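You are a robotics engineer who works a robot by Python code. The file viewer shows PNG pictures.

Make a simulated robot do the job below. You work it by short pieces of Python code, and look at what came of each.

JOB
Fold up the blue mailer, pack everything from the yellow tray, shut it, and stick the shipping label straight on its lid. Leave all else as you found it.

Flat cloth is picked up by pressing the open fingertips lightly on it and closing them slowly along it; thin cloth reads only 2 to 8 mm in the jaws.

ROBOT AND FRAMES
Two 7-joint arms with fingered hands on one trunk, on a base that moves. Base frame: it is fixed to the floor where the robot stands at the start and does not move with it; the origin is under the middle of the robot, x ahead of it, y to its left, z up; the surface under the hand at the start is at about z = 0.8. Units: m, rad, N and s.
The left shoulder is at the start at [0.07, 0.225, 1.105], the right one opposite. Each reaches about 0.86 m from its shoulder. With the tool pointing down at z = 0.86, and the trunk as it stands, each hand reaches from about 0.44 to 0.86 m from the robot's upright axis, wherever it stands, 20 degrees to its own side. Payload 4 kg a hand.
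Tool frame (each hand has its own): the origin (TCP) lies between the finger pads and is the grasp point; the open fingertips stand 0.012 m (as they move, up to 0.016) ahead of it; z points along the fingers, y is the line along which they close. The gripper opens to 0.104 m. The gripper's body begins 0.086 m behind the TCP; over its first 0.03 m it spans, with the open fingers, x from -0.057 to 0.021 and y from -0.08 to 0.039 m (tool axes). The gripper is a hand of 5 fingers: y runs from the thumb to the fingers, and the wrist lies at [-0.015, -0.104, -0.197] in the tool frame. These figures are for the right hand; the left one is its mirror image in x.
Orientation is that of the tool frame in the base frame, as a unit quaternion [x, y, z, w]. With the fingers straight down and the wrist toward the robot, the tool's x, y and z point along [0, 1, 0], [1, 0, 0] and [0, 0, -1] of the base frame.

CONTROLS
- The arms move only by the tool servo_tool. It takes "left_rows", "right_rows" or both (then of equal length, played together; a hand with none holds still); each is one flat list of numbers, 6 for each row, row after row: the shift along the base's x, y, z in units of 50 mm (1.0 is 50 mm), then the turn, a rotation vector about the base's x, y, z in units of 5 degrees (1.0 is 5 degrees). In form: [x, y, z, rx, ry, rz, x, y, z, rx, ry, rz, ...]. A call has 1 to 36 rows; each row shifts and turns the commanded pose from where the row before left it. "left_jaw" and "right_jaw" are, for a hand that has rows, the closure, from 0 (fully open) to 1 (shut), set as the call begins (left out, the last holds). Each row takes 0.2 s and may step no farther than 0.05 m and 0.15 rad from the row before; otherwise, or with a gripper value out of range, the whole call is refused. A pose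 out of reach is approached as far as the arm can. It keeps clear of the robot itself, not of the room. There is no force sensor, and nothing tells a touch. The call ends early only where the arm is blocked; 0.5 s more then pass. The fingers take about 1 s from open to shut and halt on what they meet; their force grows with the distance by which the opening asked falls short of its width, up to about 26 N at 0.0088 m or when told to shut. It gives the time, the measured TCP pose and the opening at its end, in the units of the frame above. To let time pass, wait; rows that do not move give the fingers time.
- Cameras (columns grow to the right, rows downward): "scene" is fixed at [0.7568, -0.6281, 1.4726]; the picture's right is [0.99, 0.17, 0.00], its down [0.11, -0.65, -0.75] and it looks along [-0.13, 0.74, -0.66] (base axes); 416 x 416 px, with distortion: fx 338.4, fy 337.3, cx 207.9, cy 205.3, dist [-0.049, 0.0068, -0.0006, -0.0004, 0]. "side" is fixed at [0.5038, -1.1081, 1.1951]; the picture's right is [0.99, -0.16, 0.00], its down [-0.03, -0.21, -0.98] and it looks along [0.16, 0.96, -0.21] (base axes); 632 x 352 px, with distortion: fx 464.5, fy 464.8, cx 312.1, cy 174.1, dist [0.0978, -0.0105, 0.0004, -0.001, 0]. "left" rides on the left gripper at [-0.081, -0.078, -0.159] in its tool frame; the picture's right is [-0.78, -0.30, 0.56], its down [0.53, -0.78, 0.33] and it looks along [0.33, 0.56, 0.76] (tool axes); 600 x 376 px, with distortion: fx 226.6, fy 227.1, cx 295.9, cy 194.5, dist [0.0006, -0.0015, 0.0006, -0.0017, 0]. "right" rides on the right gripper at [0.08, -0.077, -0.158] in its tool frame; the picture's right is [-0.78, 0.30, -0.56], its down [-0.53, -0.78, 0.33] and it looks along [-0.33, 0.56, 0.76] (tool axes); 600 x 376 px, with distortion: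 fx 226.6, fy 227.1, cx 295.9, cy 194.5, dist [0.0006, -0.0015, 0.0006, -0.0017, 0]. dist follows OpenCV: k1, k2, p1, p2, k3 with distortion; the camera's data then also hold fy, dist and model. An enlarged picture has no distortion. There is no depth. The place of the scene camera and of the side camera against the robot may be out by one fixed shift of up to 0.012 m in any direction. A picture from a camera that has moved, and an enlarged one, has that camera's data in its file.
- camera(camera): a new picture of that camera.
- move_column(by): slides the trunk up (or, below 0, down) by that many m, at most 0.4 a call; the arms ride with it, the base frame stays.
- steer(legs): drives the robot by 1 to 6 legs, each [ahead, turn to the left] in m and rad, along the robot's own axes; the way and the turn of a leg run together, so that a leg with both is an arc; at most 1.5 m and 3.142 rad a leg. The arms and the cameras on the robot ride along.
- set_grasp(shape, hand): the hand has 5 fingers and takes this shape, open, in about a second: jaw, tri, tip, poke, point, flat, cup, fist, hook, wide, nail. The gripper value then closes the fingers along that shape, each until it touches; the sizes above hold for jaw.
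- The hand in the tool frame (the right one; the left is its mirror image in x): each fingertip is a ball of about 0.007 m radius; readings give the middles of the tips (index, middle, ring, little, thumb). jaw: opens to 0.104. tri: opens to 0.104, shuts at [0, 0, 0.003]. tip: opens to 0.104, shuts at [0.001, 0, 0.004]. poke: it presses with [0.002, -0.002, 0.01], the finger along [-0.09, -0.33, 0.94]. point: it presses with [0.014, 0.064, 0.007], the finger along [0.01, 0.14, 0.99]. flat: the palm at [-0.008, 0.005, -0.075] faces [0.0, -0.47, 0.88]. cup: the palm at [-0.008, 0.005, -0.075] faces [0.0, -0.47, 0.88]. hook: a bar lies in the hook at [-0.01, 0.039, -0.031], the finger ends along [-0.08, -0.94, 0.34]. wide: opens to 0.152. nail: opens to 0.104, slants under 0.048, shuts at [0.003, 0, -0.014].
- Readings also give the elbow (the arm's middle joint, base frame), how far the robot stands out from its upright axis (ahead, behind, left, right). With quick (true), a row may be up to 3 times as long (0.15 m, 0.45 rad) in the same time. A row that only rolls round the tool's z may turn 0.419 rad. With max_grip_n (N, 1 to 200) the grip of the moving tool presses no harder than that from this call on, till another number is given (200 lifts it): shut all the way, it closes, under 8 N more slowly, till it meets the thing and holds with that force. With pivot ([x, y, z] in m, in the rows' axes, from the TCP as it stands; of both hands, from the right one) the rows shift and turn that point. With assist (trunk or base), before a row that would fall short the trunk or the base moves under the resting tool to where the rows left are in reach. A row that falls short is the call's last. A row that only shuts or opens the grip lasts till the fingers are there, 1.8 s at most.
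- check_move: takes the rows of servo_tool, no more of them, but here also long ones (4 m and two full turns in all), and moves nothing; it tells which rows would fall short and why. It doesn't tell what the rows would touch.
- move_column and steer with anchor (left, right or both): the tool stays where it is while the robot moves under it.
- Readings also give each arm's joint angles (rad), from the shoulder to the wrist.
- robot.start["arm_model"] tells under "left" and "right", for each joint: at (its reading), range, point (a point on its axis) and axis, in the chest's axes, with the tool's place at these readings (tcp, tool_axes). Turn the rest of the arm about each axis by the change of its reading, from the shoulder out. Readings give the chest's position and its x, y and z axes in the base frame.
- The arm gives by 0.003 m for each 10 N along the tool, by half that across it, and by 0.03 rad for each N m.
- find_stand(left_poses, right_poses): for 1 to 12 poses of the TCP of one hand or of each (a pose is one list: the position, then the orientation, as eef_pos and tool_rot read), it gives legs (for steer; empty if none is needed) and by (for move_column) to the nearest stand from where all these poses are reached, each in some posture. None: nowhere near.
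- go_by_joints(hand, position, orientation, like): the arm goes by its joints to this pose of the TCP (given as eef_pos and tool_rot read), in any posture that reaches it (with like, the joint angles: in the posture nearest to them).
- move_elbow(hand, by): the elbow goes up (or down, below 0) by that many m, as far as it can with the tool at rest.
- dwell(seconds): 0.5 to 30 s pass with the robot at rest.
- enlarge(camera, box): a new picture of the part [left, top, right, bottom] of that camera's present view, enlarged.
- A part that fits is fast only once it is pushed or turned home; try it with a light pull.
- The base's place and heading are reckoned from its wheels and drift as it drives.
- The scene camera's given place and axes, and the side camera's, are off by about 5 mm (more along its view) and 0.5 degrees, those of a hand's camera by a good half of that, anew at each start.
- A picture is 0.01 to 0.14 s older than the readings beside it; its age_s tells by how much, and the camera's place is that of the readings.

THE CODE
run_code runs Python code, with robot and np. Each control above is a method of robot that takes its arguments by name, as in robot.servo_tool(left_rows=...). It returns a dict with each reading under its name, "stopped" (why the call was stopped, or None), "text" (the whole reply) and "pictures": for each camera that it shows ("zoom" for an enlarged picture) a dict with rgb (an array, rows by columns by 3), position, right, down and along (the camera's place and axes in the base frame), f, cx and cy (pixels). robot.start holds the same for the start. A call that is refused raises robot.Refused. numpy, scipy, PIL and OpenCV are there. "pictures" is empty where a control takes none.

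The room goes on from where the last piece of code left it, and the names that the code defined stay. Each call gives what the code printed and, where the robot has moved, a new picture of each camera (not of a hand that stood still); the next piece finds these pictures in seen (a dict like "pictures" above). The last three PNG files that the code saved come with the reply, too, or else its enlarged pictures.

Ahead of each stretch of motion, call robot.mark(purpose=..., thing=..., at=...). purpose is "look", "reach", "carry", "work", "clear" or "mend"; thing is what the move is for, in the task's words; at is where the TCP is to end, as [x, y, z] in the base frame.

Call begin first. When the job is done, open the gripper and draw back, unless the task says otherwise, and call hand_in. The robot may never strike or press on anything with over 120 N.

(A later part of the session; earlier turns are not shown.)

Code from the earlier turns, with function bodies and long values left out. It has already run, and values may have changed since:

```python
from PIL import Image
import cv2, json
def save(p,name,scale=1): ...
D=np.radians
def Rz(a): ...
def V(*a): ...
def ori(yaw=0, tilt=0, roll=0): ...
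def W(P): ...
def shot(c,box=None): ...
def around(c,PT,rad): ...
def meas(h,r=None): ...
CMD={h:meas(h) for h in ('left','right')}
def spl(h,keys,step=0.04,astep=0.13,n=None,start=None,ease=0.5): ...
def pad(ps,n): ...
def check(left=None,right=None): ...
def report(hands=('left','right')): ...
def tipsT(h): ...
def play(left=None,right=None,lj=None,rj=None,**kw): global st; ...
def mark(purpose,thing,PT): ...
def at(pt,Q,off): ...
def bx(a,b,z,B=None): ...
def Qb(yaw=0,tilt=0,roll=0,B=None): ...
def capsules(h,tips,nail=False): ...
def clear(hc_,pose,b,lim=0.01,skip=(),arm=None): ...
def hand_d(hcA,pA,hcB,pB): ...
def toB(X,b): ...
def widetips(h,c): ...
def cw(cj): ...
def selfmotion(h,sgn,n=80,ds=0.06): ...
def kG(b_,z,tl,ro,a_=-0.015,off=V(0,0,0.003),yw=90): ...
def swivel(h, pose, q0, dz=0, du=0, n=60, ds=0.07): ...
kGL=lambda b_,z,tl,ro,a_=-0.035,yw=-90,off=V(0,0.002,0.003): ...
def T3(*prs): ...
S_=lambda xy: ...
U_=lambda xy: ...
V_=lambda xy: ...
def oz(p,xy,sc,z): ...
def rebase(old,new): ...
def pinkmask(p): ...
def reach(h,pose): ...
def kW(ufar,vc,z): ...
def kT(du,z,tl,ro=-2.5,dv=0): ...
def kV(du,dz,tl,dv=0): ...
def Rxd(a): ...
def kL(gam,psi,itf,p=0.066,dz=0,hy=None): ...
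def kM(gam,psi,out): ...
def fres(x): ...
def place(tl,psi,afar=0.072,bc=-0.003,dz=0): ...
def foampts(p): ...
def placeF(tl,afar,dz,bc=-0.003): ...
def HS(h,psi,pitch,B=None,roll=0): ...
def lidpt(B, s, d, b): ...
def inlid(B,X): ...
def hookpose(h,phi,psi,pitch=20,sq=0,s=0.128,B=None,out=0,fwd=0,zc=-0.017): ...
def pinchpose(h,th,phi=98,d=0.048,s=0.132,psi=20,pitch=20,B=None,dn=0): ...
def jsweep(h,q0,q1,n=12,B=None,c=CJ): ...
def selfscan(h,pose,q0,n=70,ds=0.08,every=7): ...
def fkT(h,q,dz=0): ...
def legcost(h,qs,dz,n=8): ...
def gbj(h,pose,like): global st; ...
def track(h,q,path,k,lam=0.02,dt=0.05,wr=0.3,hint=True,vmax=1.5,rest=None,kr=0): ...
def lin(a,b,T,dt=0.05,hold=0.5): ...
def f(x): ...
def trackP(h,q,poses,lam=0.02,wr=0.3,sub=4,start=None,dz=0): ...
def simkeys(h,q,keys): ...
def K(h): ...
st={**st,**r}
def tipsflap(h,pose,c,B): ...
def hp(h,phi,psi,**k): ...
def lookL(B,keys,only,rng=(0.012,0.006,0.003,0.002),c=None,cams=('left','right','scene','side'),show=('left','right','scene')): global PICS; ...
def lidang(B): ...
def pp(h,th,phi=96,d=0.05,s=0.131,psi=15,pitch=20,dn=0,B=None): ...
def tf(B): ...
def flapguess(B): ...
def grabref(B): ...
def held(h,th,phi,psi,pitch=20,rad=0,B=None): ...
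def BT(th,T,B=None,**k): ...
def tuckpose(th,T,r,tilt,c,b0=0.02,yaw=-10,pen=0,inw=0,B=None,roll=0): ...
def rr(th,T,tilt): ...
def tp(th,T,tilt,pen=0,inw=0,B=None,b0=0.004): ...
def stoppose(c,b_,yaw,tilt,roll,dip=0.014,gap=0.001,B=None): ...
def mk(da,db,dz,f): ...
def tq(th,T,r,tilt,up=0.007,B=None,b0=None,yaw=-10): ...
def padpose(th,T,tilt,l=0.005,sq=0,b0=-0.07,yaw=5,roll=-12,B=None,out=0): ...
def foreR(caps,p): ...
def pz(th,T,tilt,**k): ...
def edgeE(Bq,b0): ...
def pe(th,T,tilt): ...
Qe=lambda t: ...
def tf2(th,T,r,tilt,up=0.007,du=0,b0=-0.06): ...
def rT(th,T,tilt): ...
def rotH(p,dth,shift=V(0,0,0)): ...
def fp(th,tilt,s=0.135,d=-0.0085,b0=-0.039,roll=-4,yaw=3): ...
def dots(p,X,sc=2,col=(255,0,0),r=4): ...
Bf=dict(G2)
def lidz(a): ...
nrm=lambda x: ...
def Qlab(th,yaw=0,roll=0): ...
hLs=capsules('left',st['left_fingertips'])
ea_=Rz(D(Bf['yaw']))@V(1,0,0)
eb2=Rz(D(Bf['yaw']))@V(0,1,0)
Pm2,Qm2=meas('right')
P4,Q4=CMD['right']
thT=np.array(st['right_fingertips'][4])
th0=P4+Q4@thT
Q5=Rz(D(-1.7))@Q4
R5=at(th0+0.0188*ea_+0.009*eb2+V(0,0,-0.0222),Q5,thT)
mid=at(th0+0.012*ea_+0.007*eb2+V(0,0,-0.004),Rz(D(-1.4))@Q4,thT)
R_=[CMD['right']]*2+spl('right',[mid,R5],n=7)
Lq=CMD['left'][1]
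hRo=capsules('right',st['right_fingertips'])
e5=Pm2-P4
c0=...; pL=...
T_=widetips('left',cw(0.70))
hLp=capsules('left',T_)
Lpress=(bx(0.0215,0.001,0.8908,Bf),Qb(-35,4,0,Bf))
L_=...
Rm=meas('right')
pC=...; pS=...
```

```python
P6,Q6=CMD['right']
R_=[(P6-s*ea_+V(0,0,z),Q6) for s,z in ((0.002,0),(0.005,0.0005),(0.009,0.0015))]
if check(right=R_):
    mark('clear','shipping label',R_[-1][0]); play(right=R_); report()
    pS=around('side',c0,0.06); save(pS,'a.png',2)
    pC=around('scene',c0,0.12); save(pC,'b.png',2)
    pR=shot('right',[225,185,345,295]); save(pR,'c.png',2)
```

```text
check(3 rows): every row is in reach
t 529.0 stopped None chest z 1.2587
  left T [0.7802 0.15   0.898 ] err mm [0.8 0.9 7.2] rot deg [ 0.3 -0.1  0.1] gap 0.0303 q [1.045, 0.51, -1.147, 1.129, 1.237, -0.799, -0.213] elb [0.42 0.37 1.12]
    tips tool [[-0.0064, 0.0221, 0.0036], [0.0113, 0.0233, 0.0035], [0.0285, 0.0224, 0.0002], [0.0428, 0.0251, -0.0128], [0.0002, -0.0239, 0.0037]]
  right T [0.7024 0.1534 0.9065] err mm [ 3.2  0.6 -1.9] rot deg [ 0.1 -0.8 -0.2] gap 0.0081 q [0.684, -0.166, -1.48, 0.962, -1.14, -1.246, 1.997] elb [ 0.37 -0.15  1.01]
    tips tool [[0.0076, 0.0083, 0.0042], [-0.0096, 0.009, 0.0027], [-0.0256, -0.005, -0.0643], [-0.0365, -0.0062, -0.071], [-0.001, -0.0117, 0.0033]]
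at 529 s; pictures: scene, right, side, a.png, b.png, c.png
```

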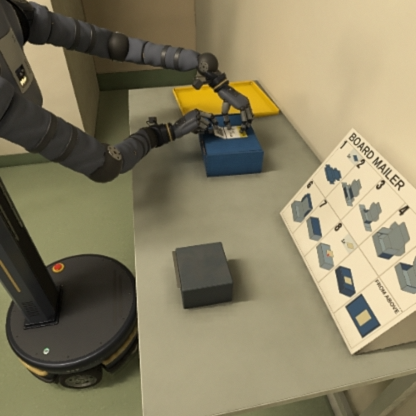

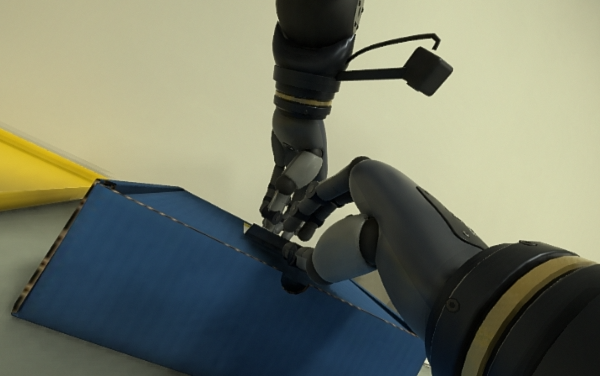

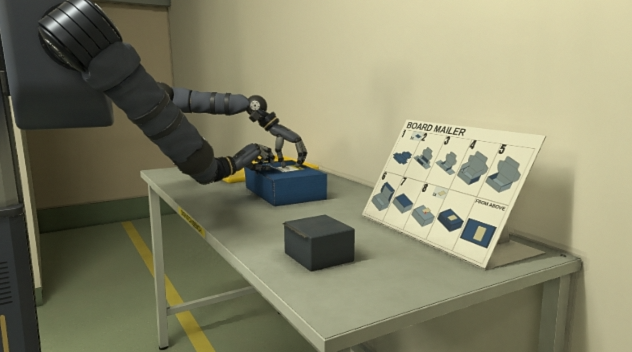

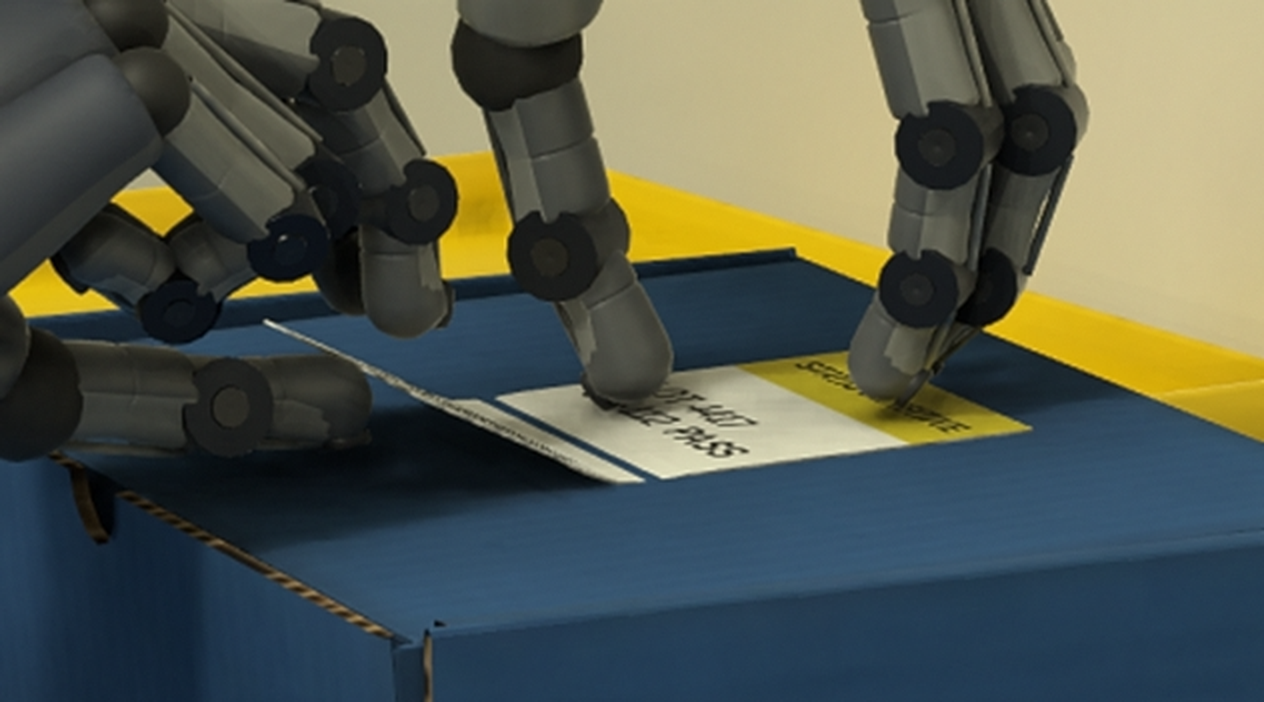

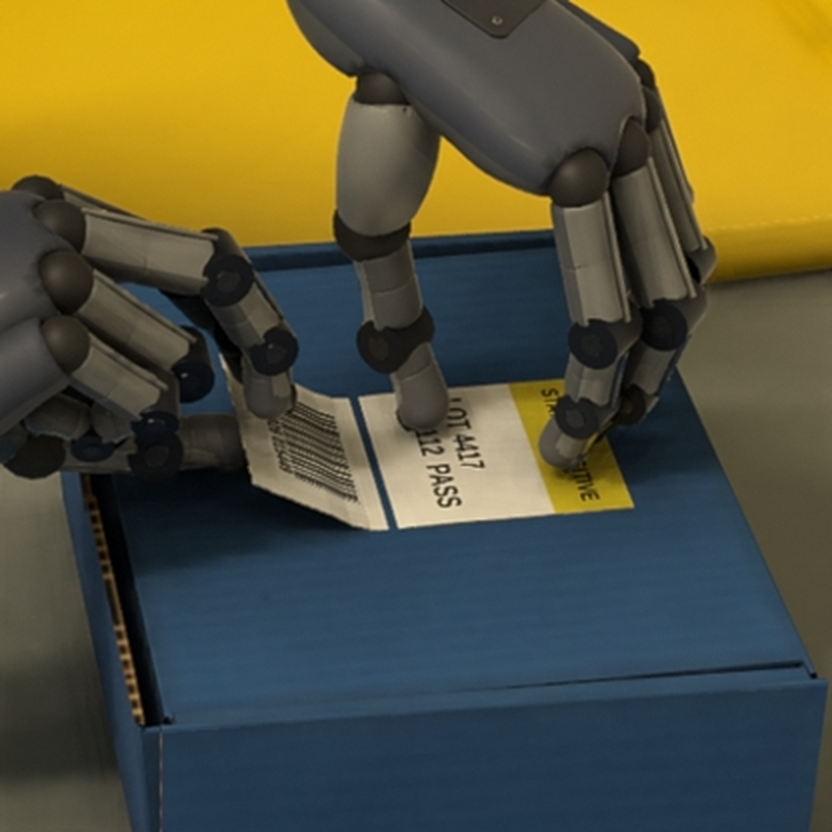

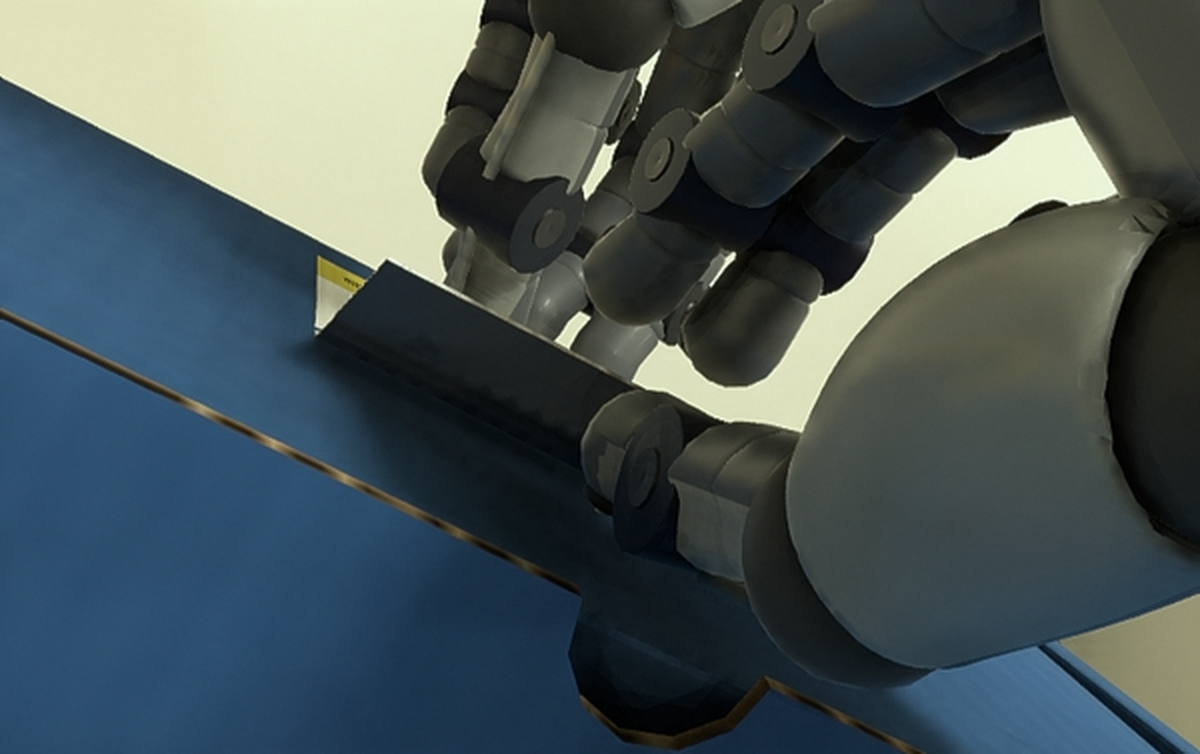

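```python
P7=CMD['right'][0]
R_=[(P7-s*ea_+V(0,0,z),Q6) for s,z in ((0.004,0.001),(0.009,0.003),(0.015,0.006))]
if check(right=R_):
    mark('clear','shipping label',R_[-1][0]); play(right=R_); report()
    pS=around('side',c0,0.06); save(pS,'a.png',2)
    pC=around('scene',c0,0.12); save(pC,'b.png',2)
```

```text
check(3 rows): every row is in reach
t 530.1 stopped None chest z 1.2573
  left T [0.7793 0.1487 0.8983] err mm [-0.1 -0.4  7.5] rot deg [ 0.1 -0.3  0.1] gap 0.0297 q [1.045, 0.511, -1.147, 1.131, 1.236, -0.799, -0.211] elb [0.42 0.37 1.12]
    tips tool [[-0.0064, 0.0221, 0.0036], [0.0113, 0.0233, 0.0035], [0.0285, 0.0224, 0.0002], [0.0428, 0.0251, -0.0128], [0.0, -0.0235, 0.0028]]
  right T [0.685  0.155  0.9146] err mm [0.7 1.2 0.2] rot deg [ 0.1 -1.1 -0.1] gap 0.0112 q [0.681, -0.143, -1.51, 1.052, -1.11, -1.297, 1.946] elb [ 0.37 -0.15  1.01]
    tips tool [[0.0088, 0.012, 0.0033], [-0.0093, 0.0117, 0.0036], [-0.0253, -0.0068, -0.0581], [-0.0368, -0.0082, -0.0629], [0.0001, -0.0129, 0.0025]]
at 530 s; pictures: scene, right, side, a.png, b.png
```

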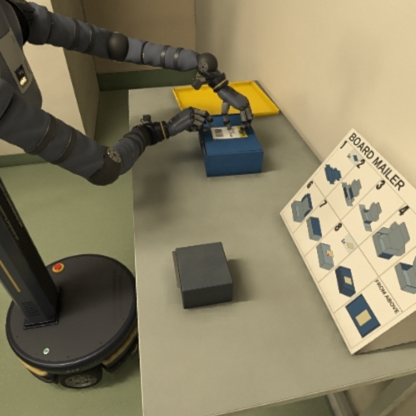

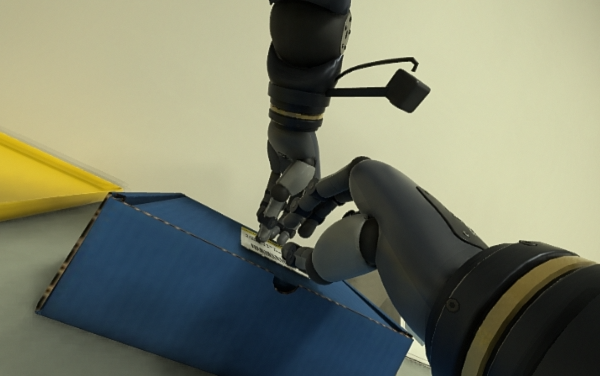

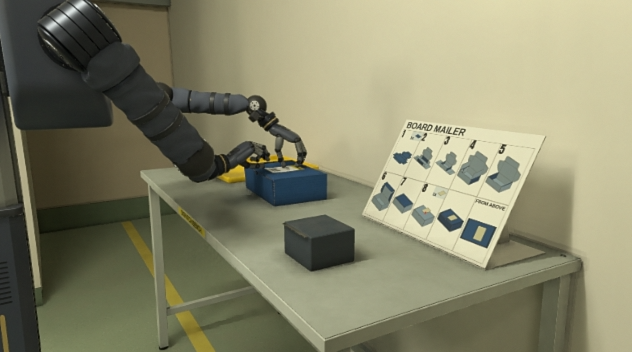

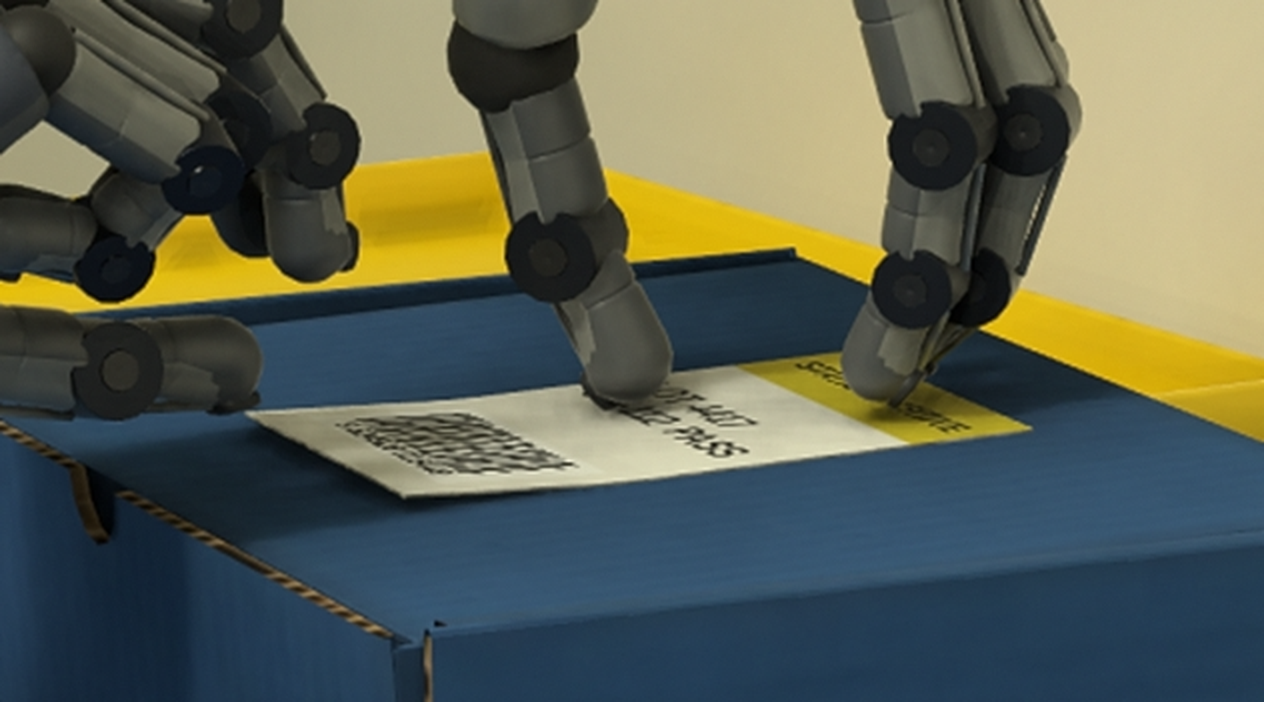

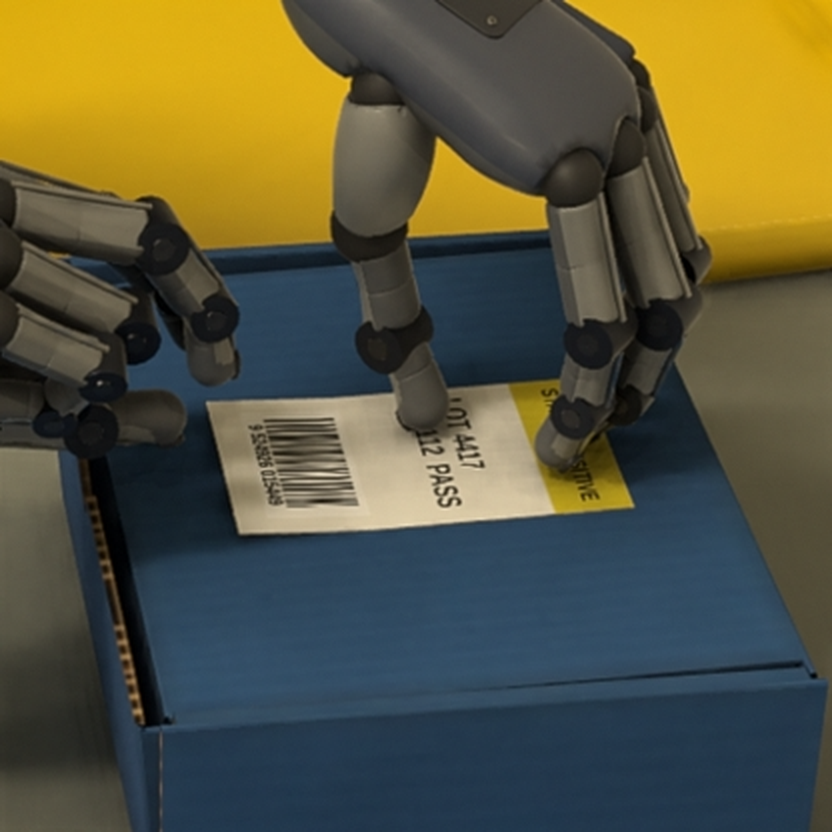

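```python
Rrest=(V(0.53,-0.20,1.02),ori(0,50,0))
Rall=spl('right',[(V(0.655,0.135,0.945),CMD['right'][1]),(V(0.59,0.02,0.995),ori(4,57,0)),Rrest],n=15)
R_a,R_b=Rall[:4],Rall[4:]
Lq=CMD['left'][1]; Pl=CMD['left'][0]
L_a=[(Pl+V(0,0,0.006),Lq),(Pl+V(0,0,0.014),Lq),(Pl+V(-0.001,0,0.023),Lq),(Pl+V(-0.003,0,0.029),Lq)]
def LP_(z,t): return (bx(0.0005,-0.001,z,Bf),Qb(-12,t,0,Bf))
L_b=spl('left',[LP_(0.912,4.5)],n=4,start=L_a[-1])+[LP_(0.903,4.5),LP_(0.897,4.5),LP_(0.8915,4.5),LP_(0.8915,4.5),LP_(0.8915,4.5),LP_(0.8912,2.5),LP_(0.8912,0.5),LP_(0.8912,0.5),LP_(0.8912,0.5)]
T_=widetips('left',cw(0.38)); hLq=capsules('left',T_); hRo=capsules('right',st['right_fingertips'])
print(np.round([toB(L_b[-1][0]+L_b[-1][1]@t,Bf) for t in T_],4))
for l,r in zip(L_a+L_b,pad(Rall,len(L_a+L_b))): print(np.round(toB(l[0],Bf),3),np.round(r[0],3),hand_d(hLq,l,hRo,r),clear(hRo,r,Bf,0.012))
for o in trackP('left',st['left_joint angles'],L_a+L_b)[::4]: print(np.round(o[0],2))
for o in trackP('right',st['right_joint angles'],Rall)[::3]: print(np.round(o[0],2))
check(L_a+L_b,Rall)
```

```text
[[ 0.0377 -0.015   0.8882]
 [ 0.0412  0.0016  0.8875]
 [ 0.0456  0.0177  0.8916]
 [ 0.0475  0.0326  0.9079]
 [-0.0388  0.0074  0.8885]]
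[0.022 0.001 0.897] [0.67  0.146 0.93 ] cam/mid0 40 []
[0.022 0.001 0.905] [0.655 0.135 0.945] cam/mid0 41 []
[0.021 0.001 0.914] [0.641 0.119 0.958] cam/mid0 47 []
[0.019 0.001 0.92 ] [0.626 0.097 0.97 ] cam/idx0 55 []
[0.014 0.    0.918] [0.612 0.071 0.981] cam/idx0 57 []
[ 0.01  -0.     0.916] [0.599 0.043 0.989] cam/idx0 65 []
[ 0.005 -0.001  0.914] [0.588 0.015 0.996] cam/idx0 77 []
[ 0.001 -0.001  0.912] [ 0.578 -0.012  1.001] cam/idx1 92 []
[ 0.001 -0.001  0.903] [ 0.568 -0.041  1.006] cam/idx1 115 []
[ 0.001 -0.001  0.897] [ 0.559 -0.069  1.01 ] cam/idx1 142 []
[ 0.001 -0.001  0.892] [ 0.551 -0.098  1.014] cam/idx1 170 []
[ 0.001 -0.001  0.892] [ 0.544 -0.125  1.017] cam/idx1 197 []
[ 0.001 -0.001  0.892] [ 0.538 -0.152  1.019] cam/idx1 224 []
[ 0.001 -0.001  0.891] [ 0.533 -0.177  1.02 ] cam/idx1 249 []
[ 0.001 -0.001  0.891] [ 0.53 -0.2   1.02] cam/idx1 273 []
[ 0.001 -0.001  0.891] [ 0.53 -0.2   1.02] cam/idx1 273 []
[ 0.001 -0.001  0.891] [ 0.53 -0.2   1.02] cam/idx1 273 []
[ 1.04  0.51 -1.15  1.13  1.24 -0.8  -0.22]
[ 1.06  0.56 -1.16  1.25  1.11 -0.83  0.02]
[ 0.98  0.56 -1.15  1.41  0.71 -0.92  0.58]
[ 0.97  0.56 -1.16  1.39  0.69 -0.9   0.58]
[ 1.    0.53 -1.17  1.33  0.77 -0.95  0.53]
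[ 0.67 -0.08 -1.5   1.22 -1.08 -1.33  1.84]
[ 0.64  0.12 -1.49  1.63 -1.03 -1.42  1.62]
[ 0.62  0.37 -1.49  2.01 -0.98 -1.49  1.48]
[ 0.58  0.63 -1.47  2.27 -0.94 -1.52  1.47]
[ 0.54  0.94 -1.45  2.45 -0.9  -1.48  1.57]
check(17 rows): every row is in reach
at 530 s; pictures: scene, side
```

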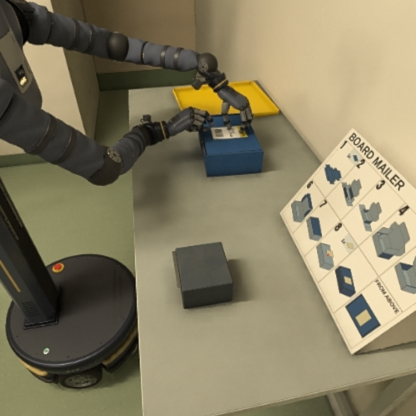

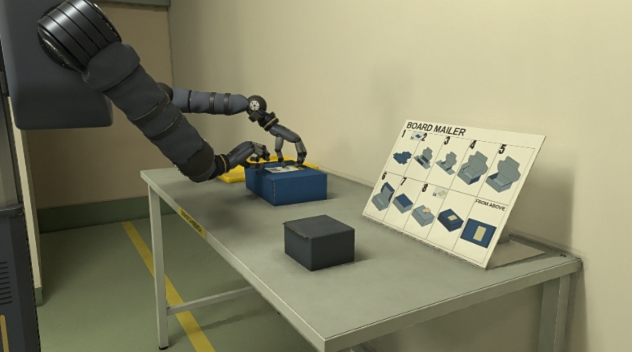

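```python
Rrest=(V(0.565,-0.20,1.01),ori(4,55,0))
Rall=spl('right',[(V(0.655,0.135,0.945),CMD['right'][1]),(V(0.60,0.02,0.99),ori(5,58,0)),Rrest],n=13)
R_a,R_b=Rall[:5],Rall[5:]
L_a=[(Pl+V(0,0,0.005),Lq),(Pl+V(0,0,0.013),Lq),(Pl+V(-0.001,0,0.022),Lq),(Pl+V(-0.003,0,0.027),Qb(-33,4,0,Bf)),(Pl+V(-0.006,0,0.028),Qb(-30,4,0,Bf))]
L_b=spl('left',[LP_(0.912,4.5)],n=4,start=L_a[-1])+[LP_(0.903,4.5),LP_(0.897,4.5),LP_(0.8915,4.5),LP_(0.8915,4.5),LP_(0.8915,4.5),LP_(0.8912,2.5),LP_(0.8912,0.5),LP_(0.8912,0.5),LP_(0.8912,0.5)]
if check(L_a+L_b,Rall):
    mark('clear','shipping label',Rrest[0]); play(L_a,R_a)
    pS1=around('side',c0,0.06); save(pS1,'a.png',2)
    mark('work','shipping label',L_b[-1][0]); play(L_b,R_b,lj=cw(0.38),rj=0.0); report()
    print(np.round([toB(t,Bf) for t in tipsT('left')],4))
    pS=around('side',c0,0.06); save(pS,'b.png',2)
    pC=around('scene',c0,0.12); save(pC,'c.png',2)
```

```text
check(18 rows): every row is in reach
t 535.9 stopped None chest z 1.2594
  left T [0.7596 0.147  0.8944] err mm [ 1.4 -1.5  3.2] rot deg [-0.2 -0.9  0.1] gap 0.0634 q [1.005, 0.534, -1.169, 1.351, 0.757, -0.953, 0.546] elb [0.41 0.38 1.11]
    tips tool [[-0.0052, 0.04, 0.0036], [0.0115, 0.0392, 0.0032], [0.0283, 0.0383, 0.0001], [0.0418, 0.0413, -0.0117], [0.0008, -0.0398, 0.0036]]
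  right T [ 0.5641 -0.1984  1.0095] err mm [-0.9  1.6 -0.5] rot deg [ 0.  -0.8 -0.2] gap 0.0974 q [0.553, 1.126, -1.445, 2.346, -1.009, -1.272, 1.841] elb [ 0.26 -0.52  1.13]
    tips tool [[0.0088, 0.0579, 0.0031], [-0.0089, 0.0584, 0.0039], [-0.0248, -0.0066, -0.0562], [-0.036, -0.007, -0.0614], [0.0004, -0.059, 0.0027]]
[[ 4.010e-02 -1.570e-02  8.918e-01]
 [ 4.270e-02  8.000e-04  8.921e-01]
 [ 4.520e-02  1.740e-02  8.952e-01]
 [ 5.070e-02  3.010e-02  9.071e-01]
 [-3.670e-02  6.600e-03  8.898e-01]]
at 536 s; pictures: scene, right, left, side, a.png, b.png, c.png
```

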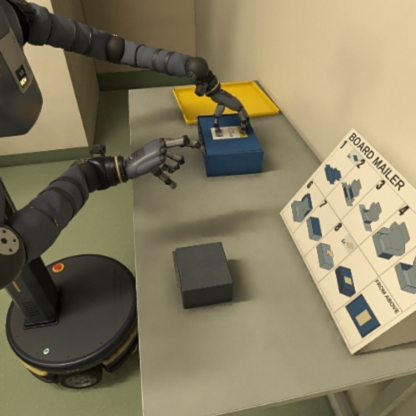

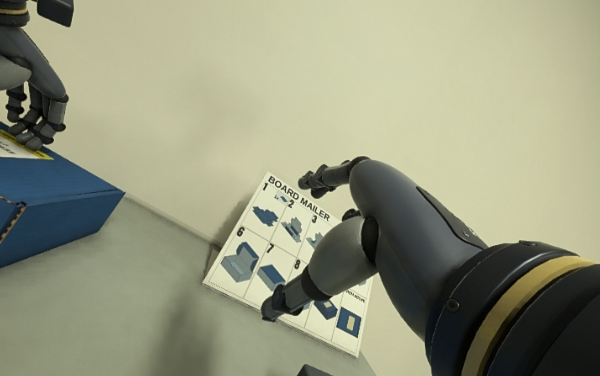

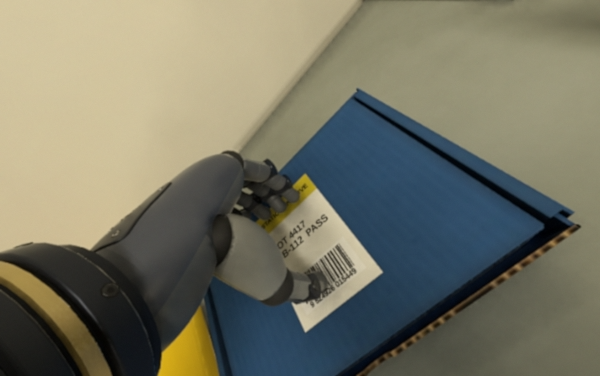

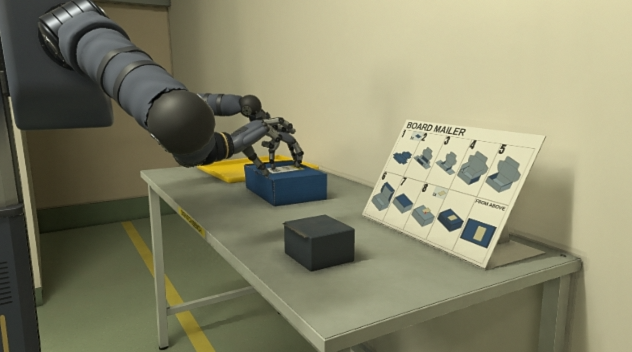

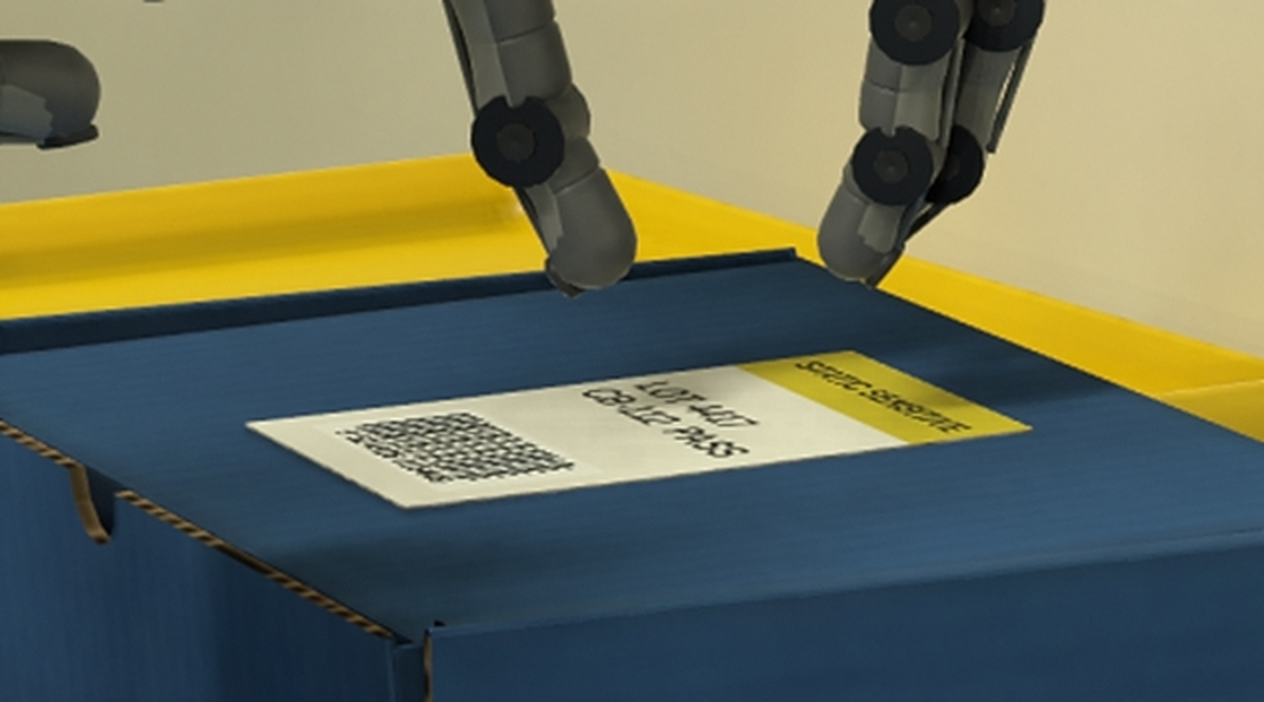

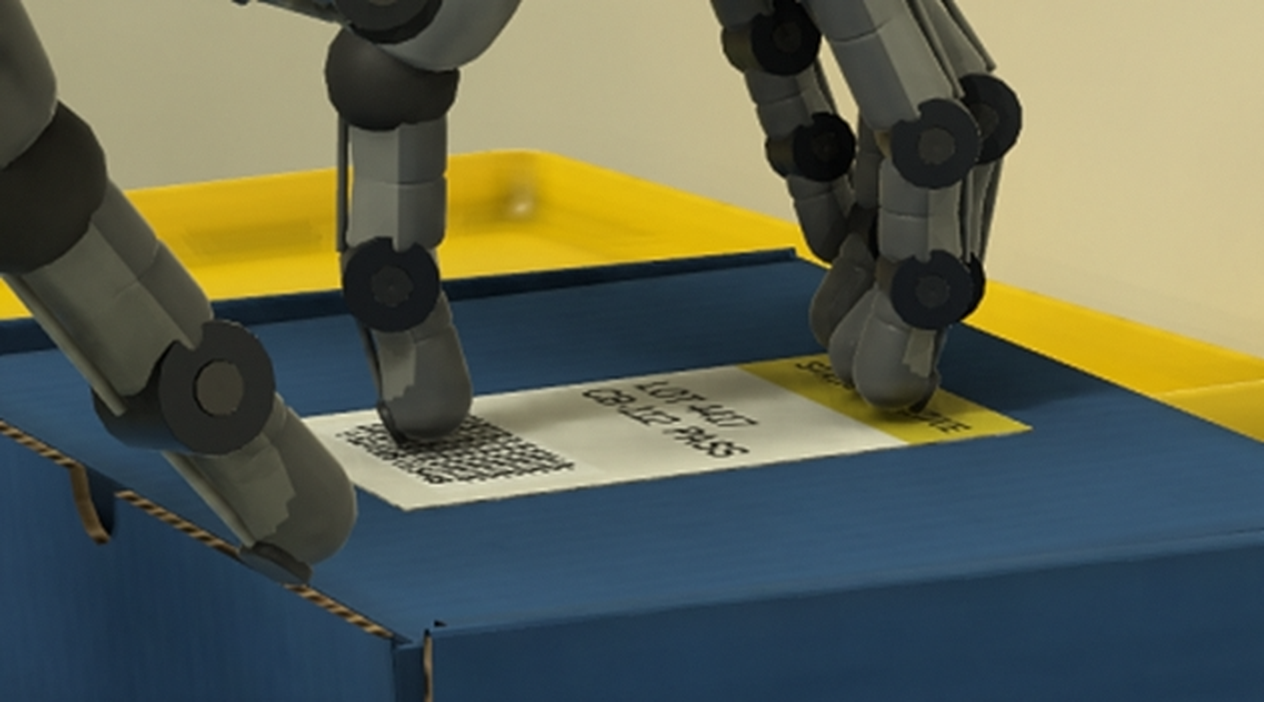

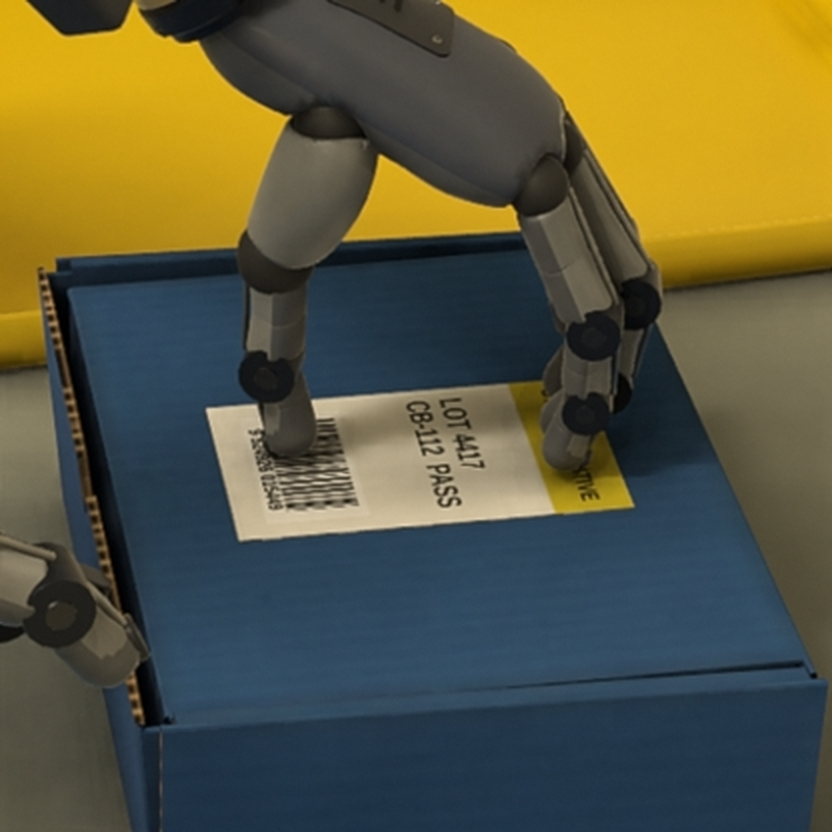

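```python
def crop(p,x0,y0,x1,y1,s): return cv2.resize(p['rgb'][y0:y1,x0:x1],None,fx=s,fy=s,interpolation=cv2.INTER_CUBIC)
A=crop(pS1,180,200,530,265,4); B_=crop(pS,180,200,530,265,4)
Image.fromarray(np.vstack([A,B_])).save('a.png')
def edge(p,x):
    col=p['rgb'][:,x,0].astype(float); y0=int(254-(x-202)*(40/314)); seg=col[y0-5:y0+7]; hi,lo=seg[:3].mean(),seg[-3:].mean()
    return y0-5+((seg-lo)/(hi-lo)).sum()
for x in range(208,510,20): print(x,round(np.mean([edge(pS1,x+i) for i in range(8)]),2),round(np.mean([edge(pS,x+i)-edge(pS1,x+i) for i in range(8)]),2))
```

```text
208 252.87 0.84
228 250.5 0.75
248 248.17 0.77
268 245.97 0.24
288 243.46 -0.01
308 241.05 0.03
328 238.69 -0.08
348 236.12 0.03
368 233.53 0.07
388 230.84 0.06
408 228.19 0.13
428 225.93 -0.06
448 223.72 0.25
468 222.55 0.51
488 218.19 0.04
508 143.41 185.88
at 536 s; pictures: a.png
```

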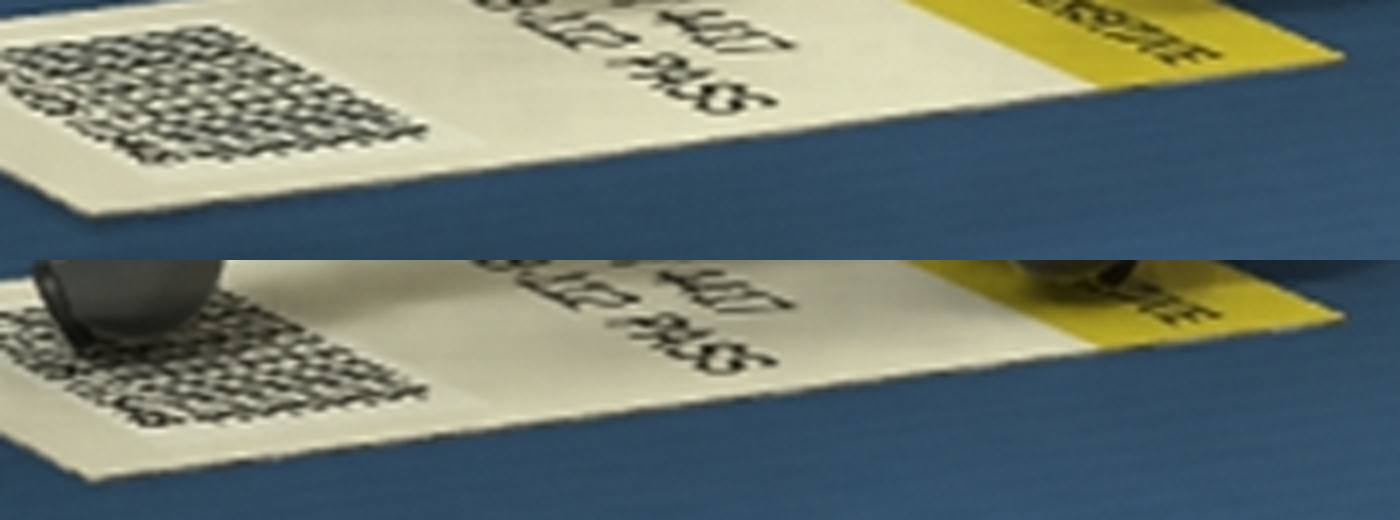

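```python
L_=[LP_(0.8885,0.5),LP_(0.8885,0.5),LP_(0.8885,2.5),LP_(0.889,4.5),LP_(0.889,4.5),LP_(0.889,4.5)]
L2=[LP_(0.895,4.5),LP_(0.905,4.5),LP_(0.92,5),(bx(-0.006,0.008,0.94,Bf),Qb(-12,6,0,Bf))]
if check(left=L_+L2):
    mark('work','shipping label',L_[-1][0]); play(left=L_); report(['left'])
    mark('clear','shipping label',L2[-1][0]); play(left=L2); report(['left'])
    pS3=around('side',c0,0.06); save(pS3,'a.png',2)
    pC=around('scene',c0,0.13); save(pC,'b.png',2)
    pL=shot('left',[260,80,600,376]); save(pL,'c.png',2)
    for x in range(268,500,20): print(x,round(np.mean([edge(pS3,x+i)-edge(pS1,x+i) for i in range(8)]),2))
    for x in range(208,268,20): print(x,round(np.mean([edge(pS3,x+i)-edge(pS1,x+i) for i in range(8)]),2))
```

```text
check(10 rows): every row is in reach
t 539.8 stopped None chest z 1.2584
  left T [0.7578 0.1471 0.8977] err mm [-0.5 -1.4  8.7] rot deg [-0.3  0.4  0. ] gap 0.0635 q [0.979, 0.557, -1.159, 1.391, 0.709, -0.911, 0.581] elb [0.4  0.39 1.1 ]
    tips tool [[-0.0052, 0.04, 0.0036], [0.011, 0.0404, 0.0046], [0.0283, 0.0383, 0.0001], [0.0418, 0.0413, -0.0117], [0.0008, -0.0398, 0.0036]]
t 541.1 stopped None chest z 1.2591
  left T [0.7519 0.1559 0.9403] err mm [-0.5 -2.   0.3] rot deg [-0.1 -0.1  0.1] gap 0.0635 q [1.012, 0.632, -1.141, 1.522, 0.721, -0.97, 0.613] elb [0.4  0.41 1.12]
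    tips tool [[-0.0052, 0.04, 0.0036], [0.0112, 0.0386, 0.0034], [0.0283, 0.0383, 0.0001], [0.0418, 0.0413, -0.0117], [0.0008, -0.0398, 0.0036]]
268 0.14
288 -0.03
308 -0.09
328 -0.2
348 -0.1
368 -0.08
388 -0.11
408 -0.08
428 -0.22
448 -0.09
468 -0.17
488 -0.2
208 0.83
228 0.7
248 0.64
at 542 s; pictures: scene, left, side, a.png, b.png, c.png
```

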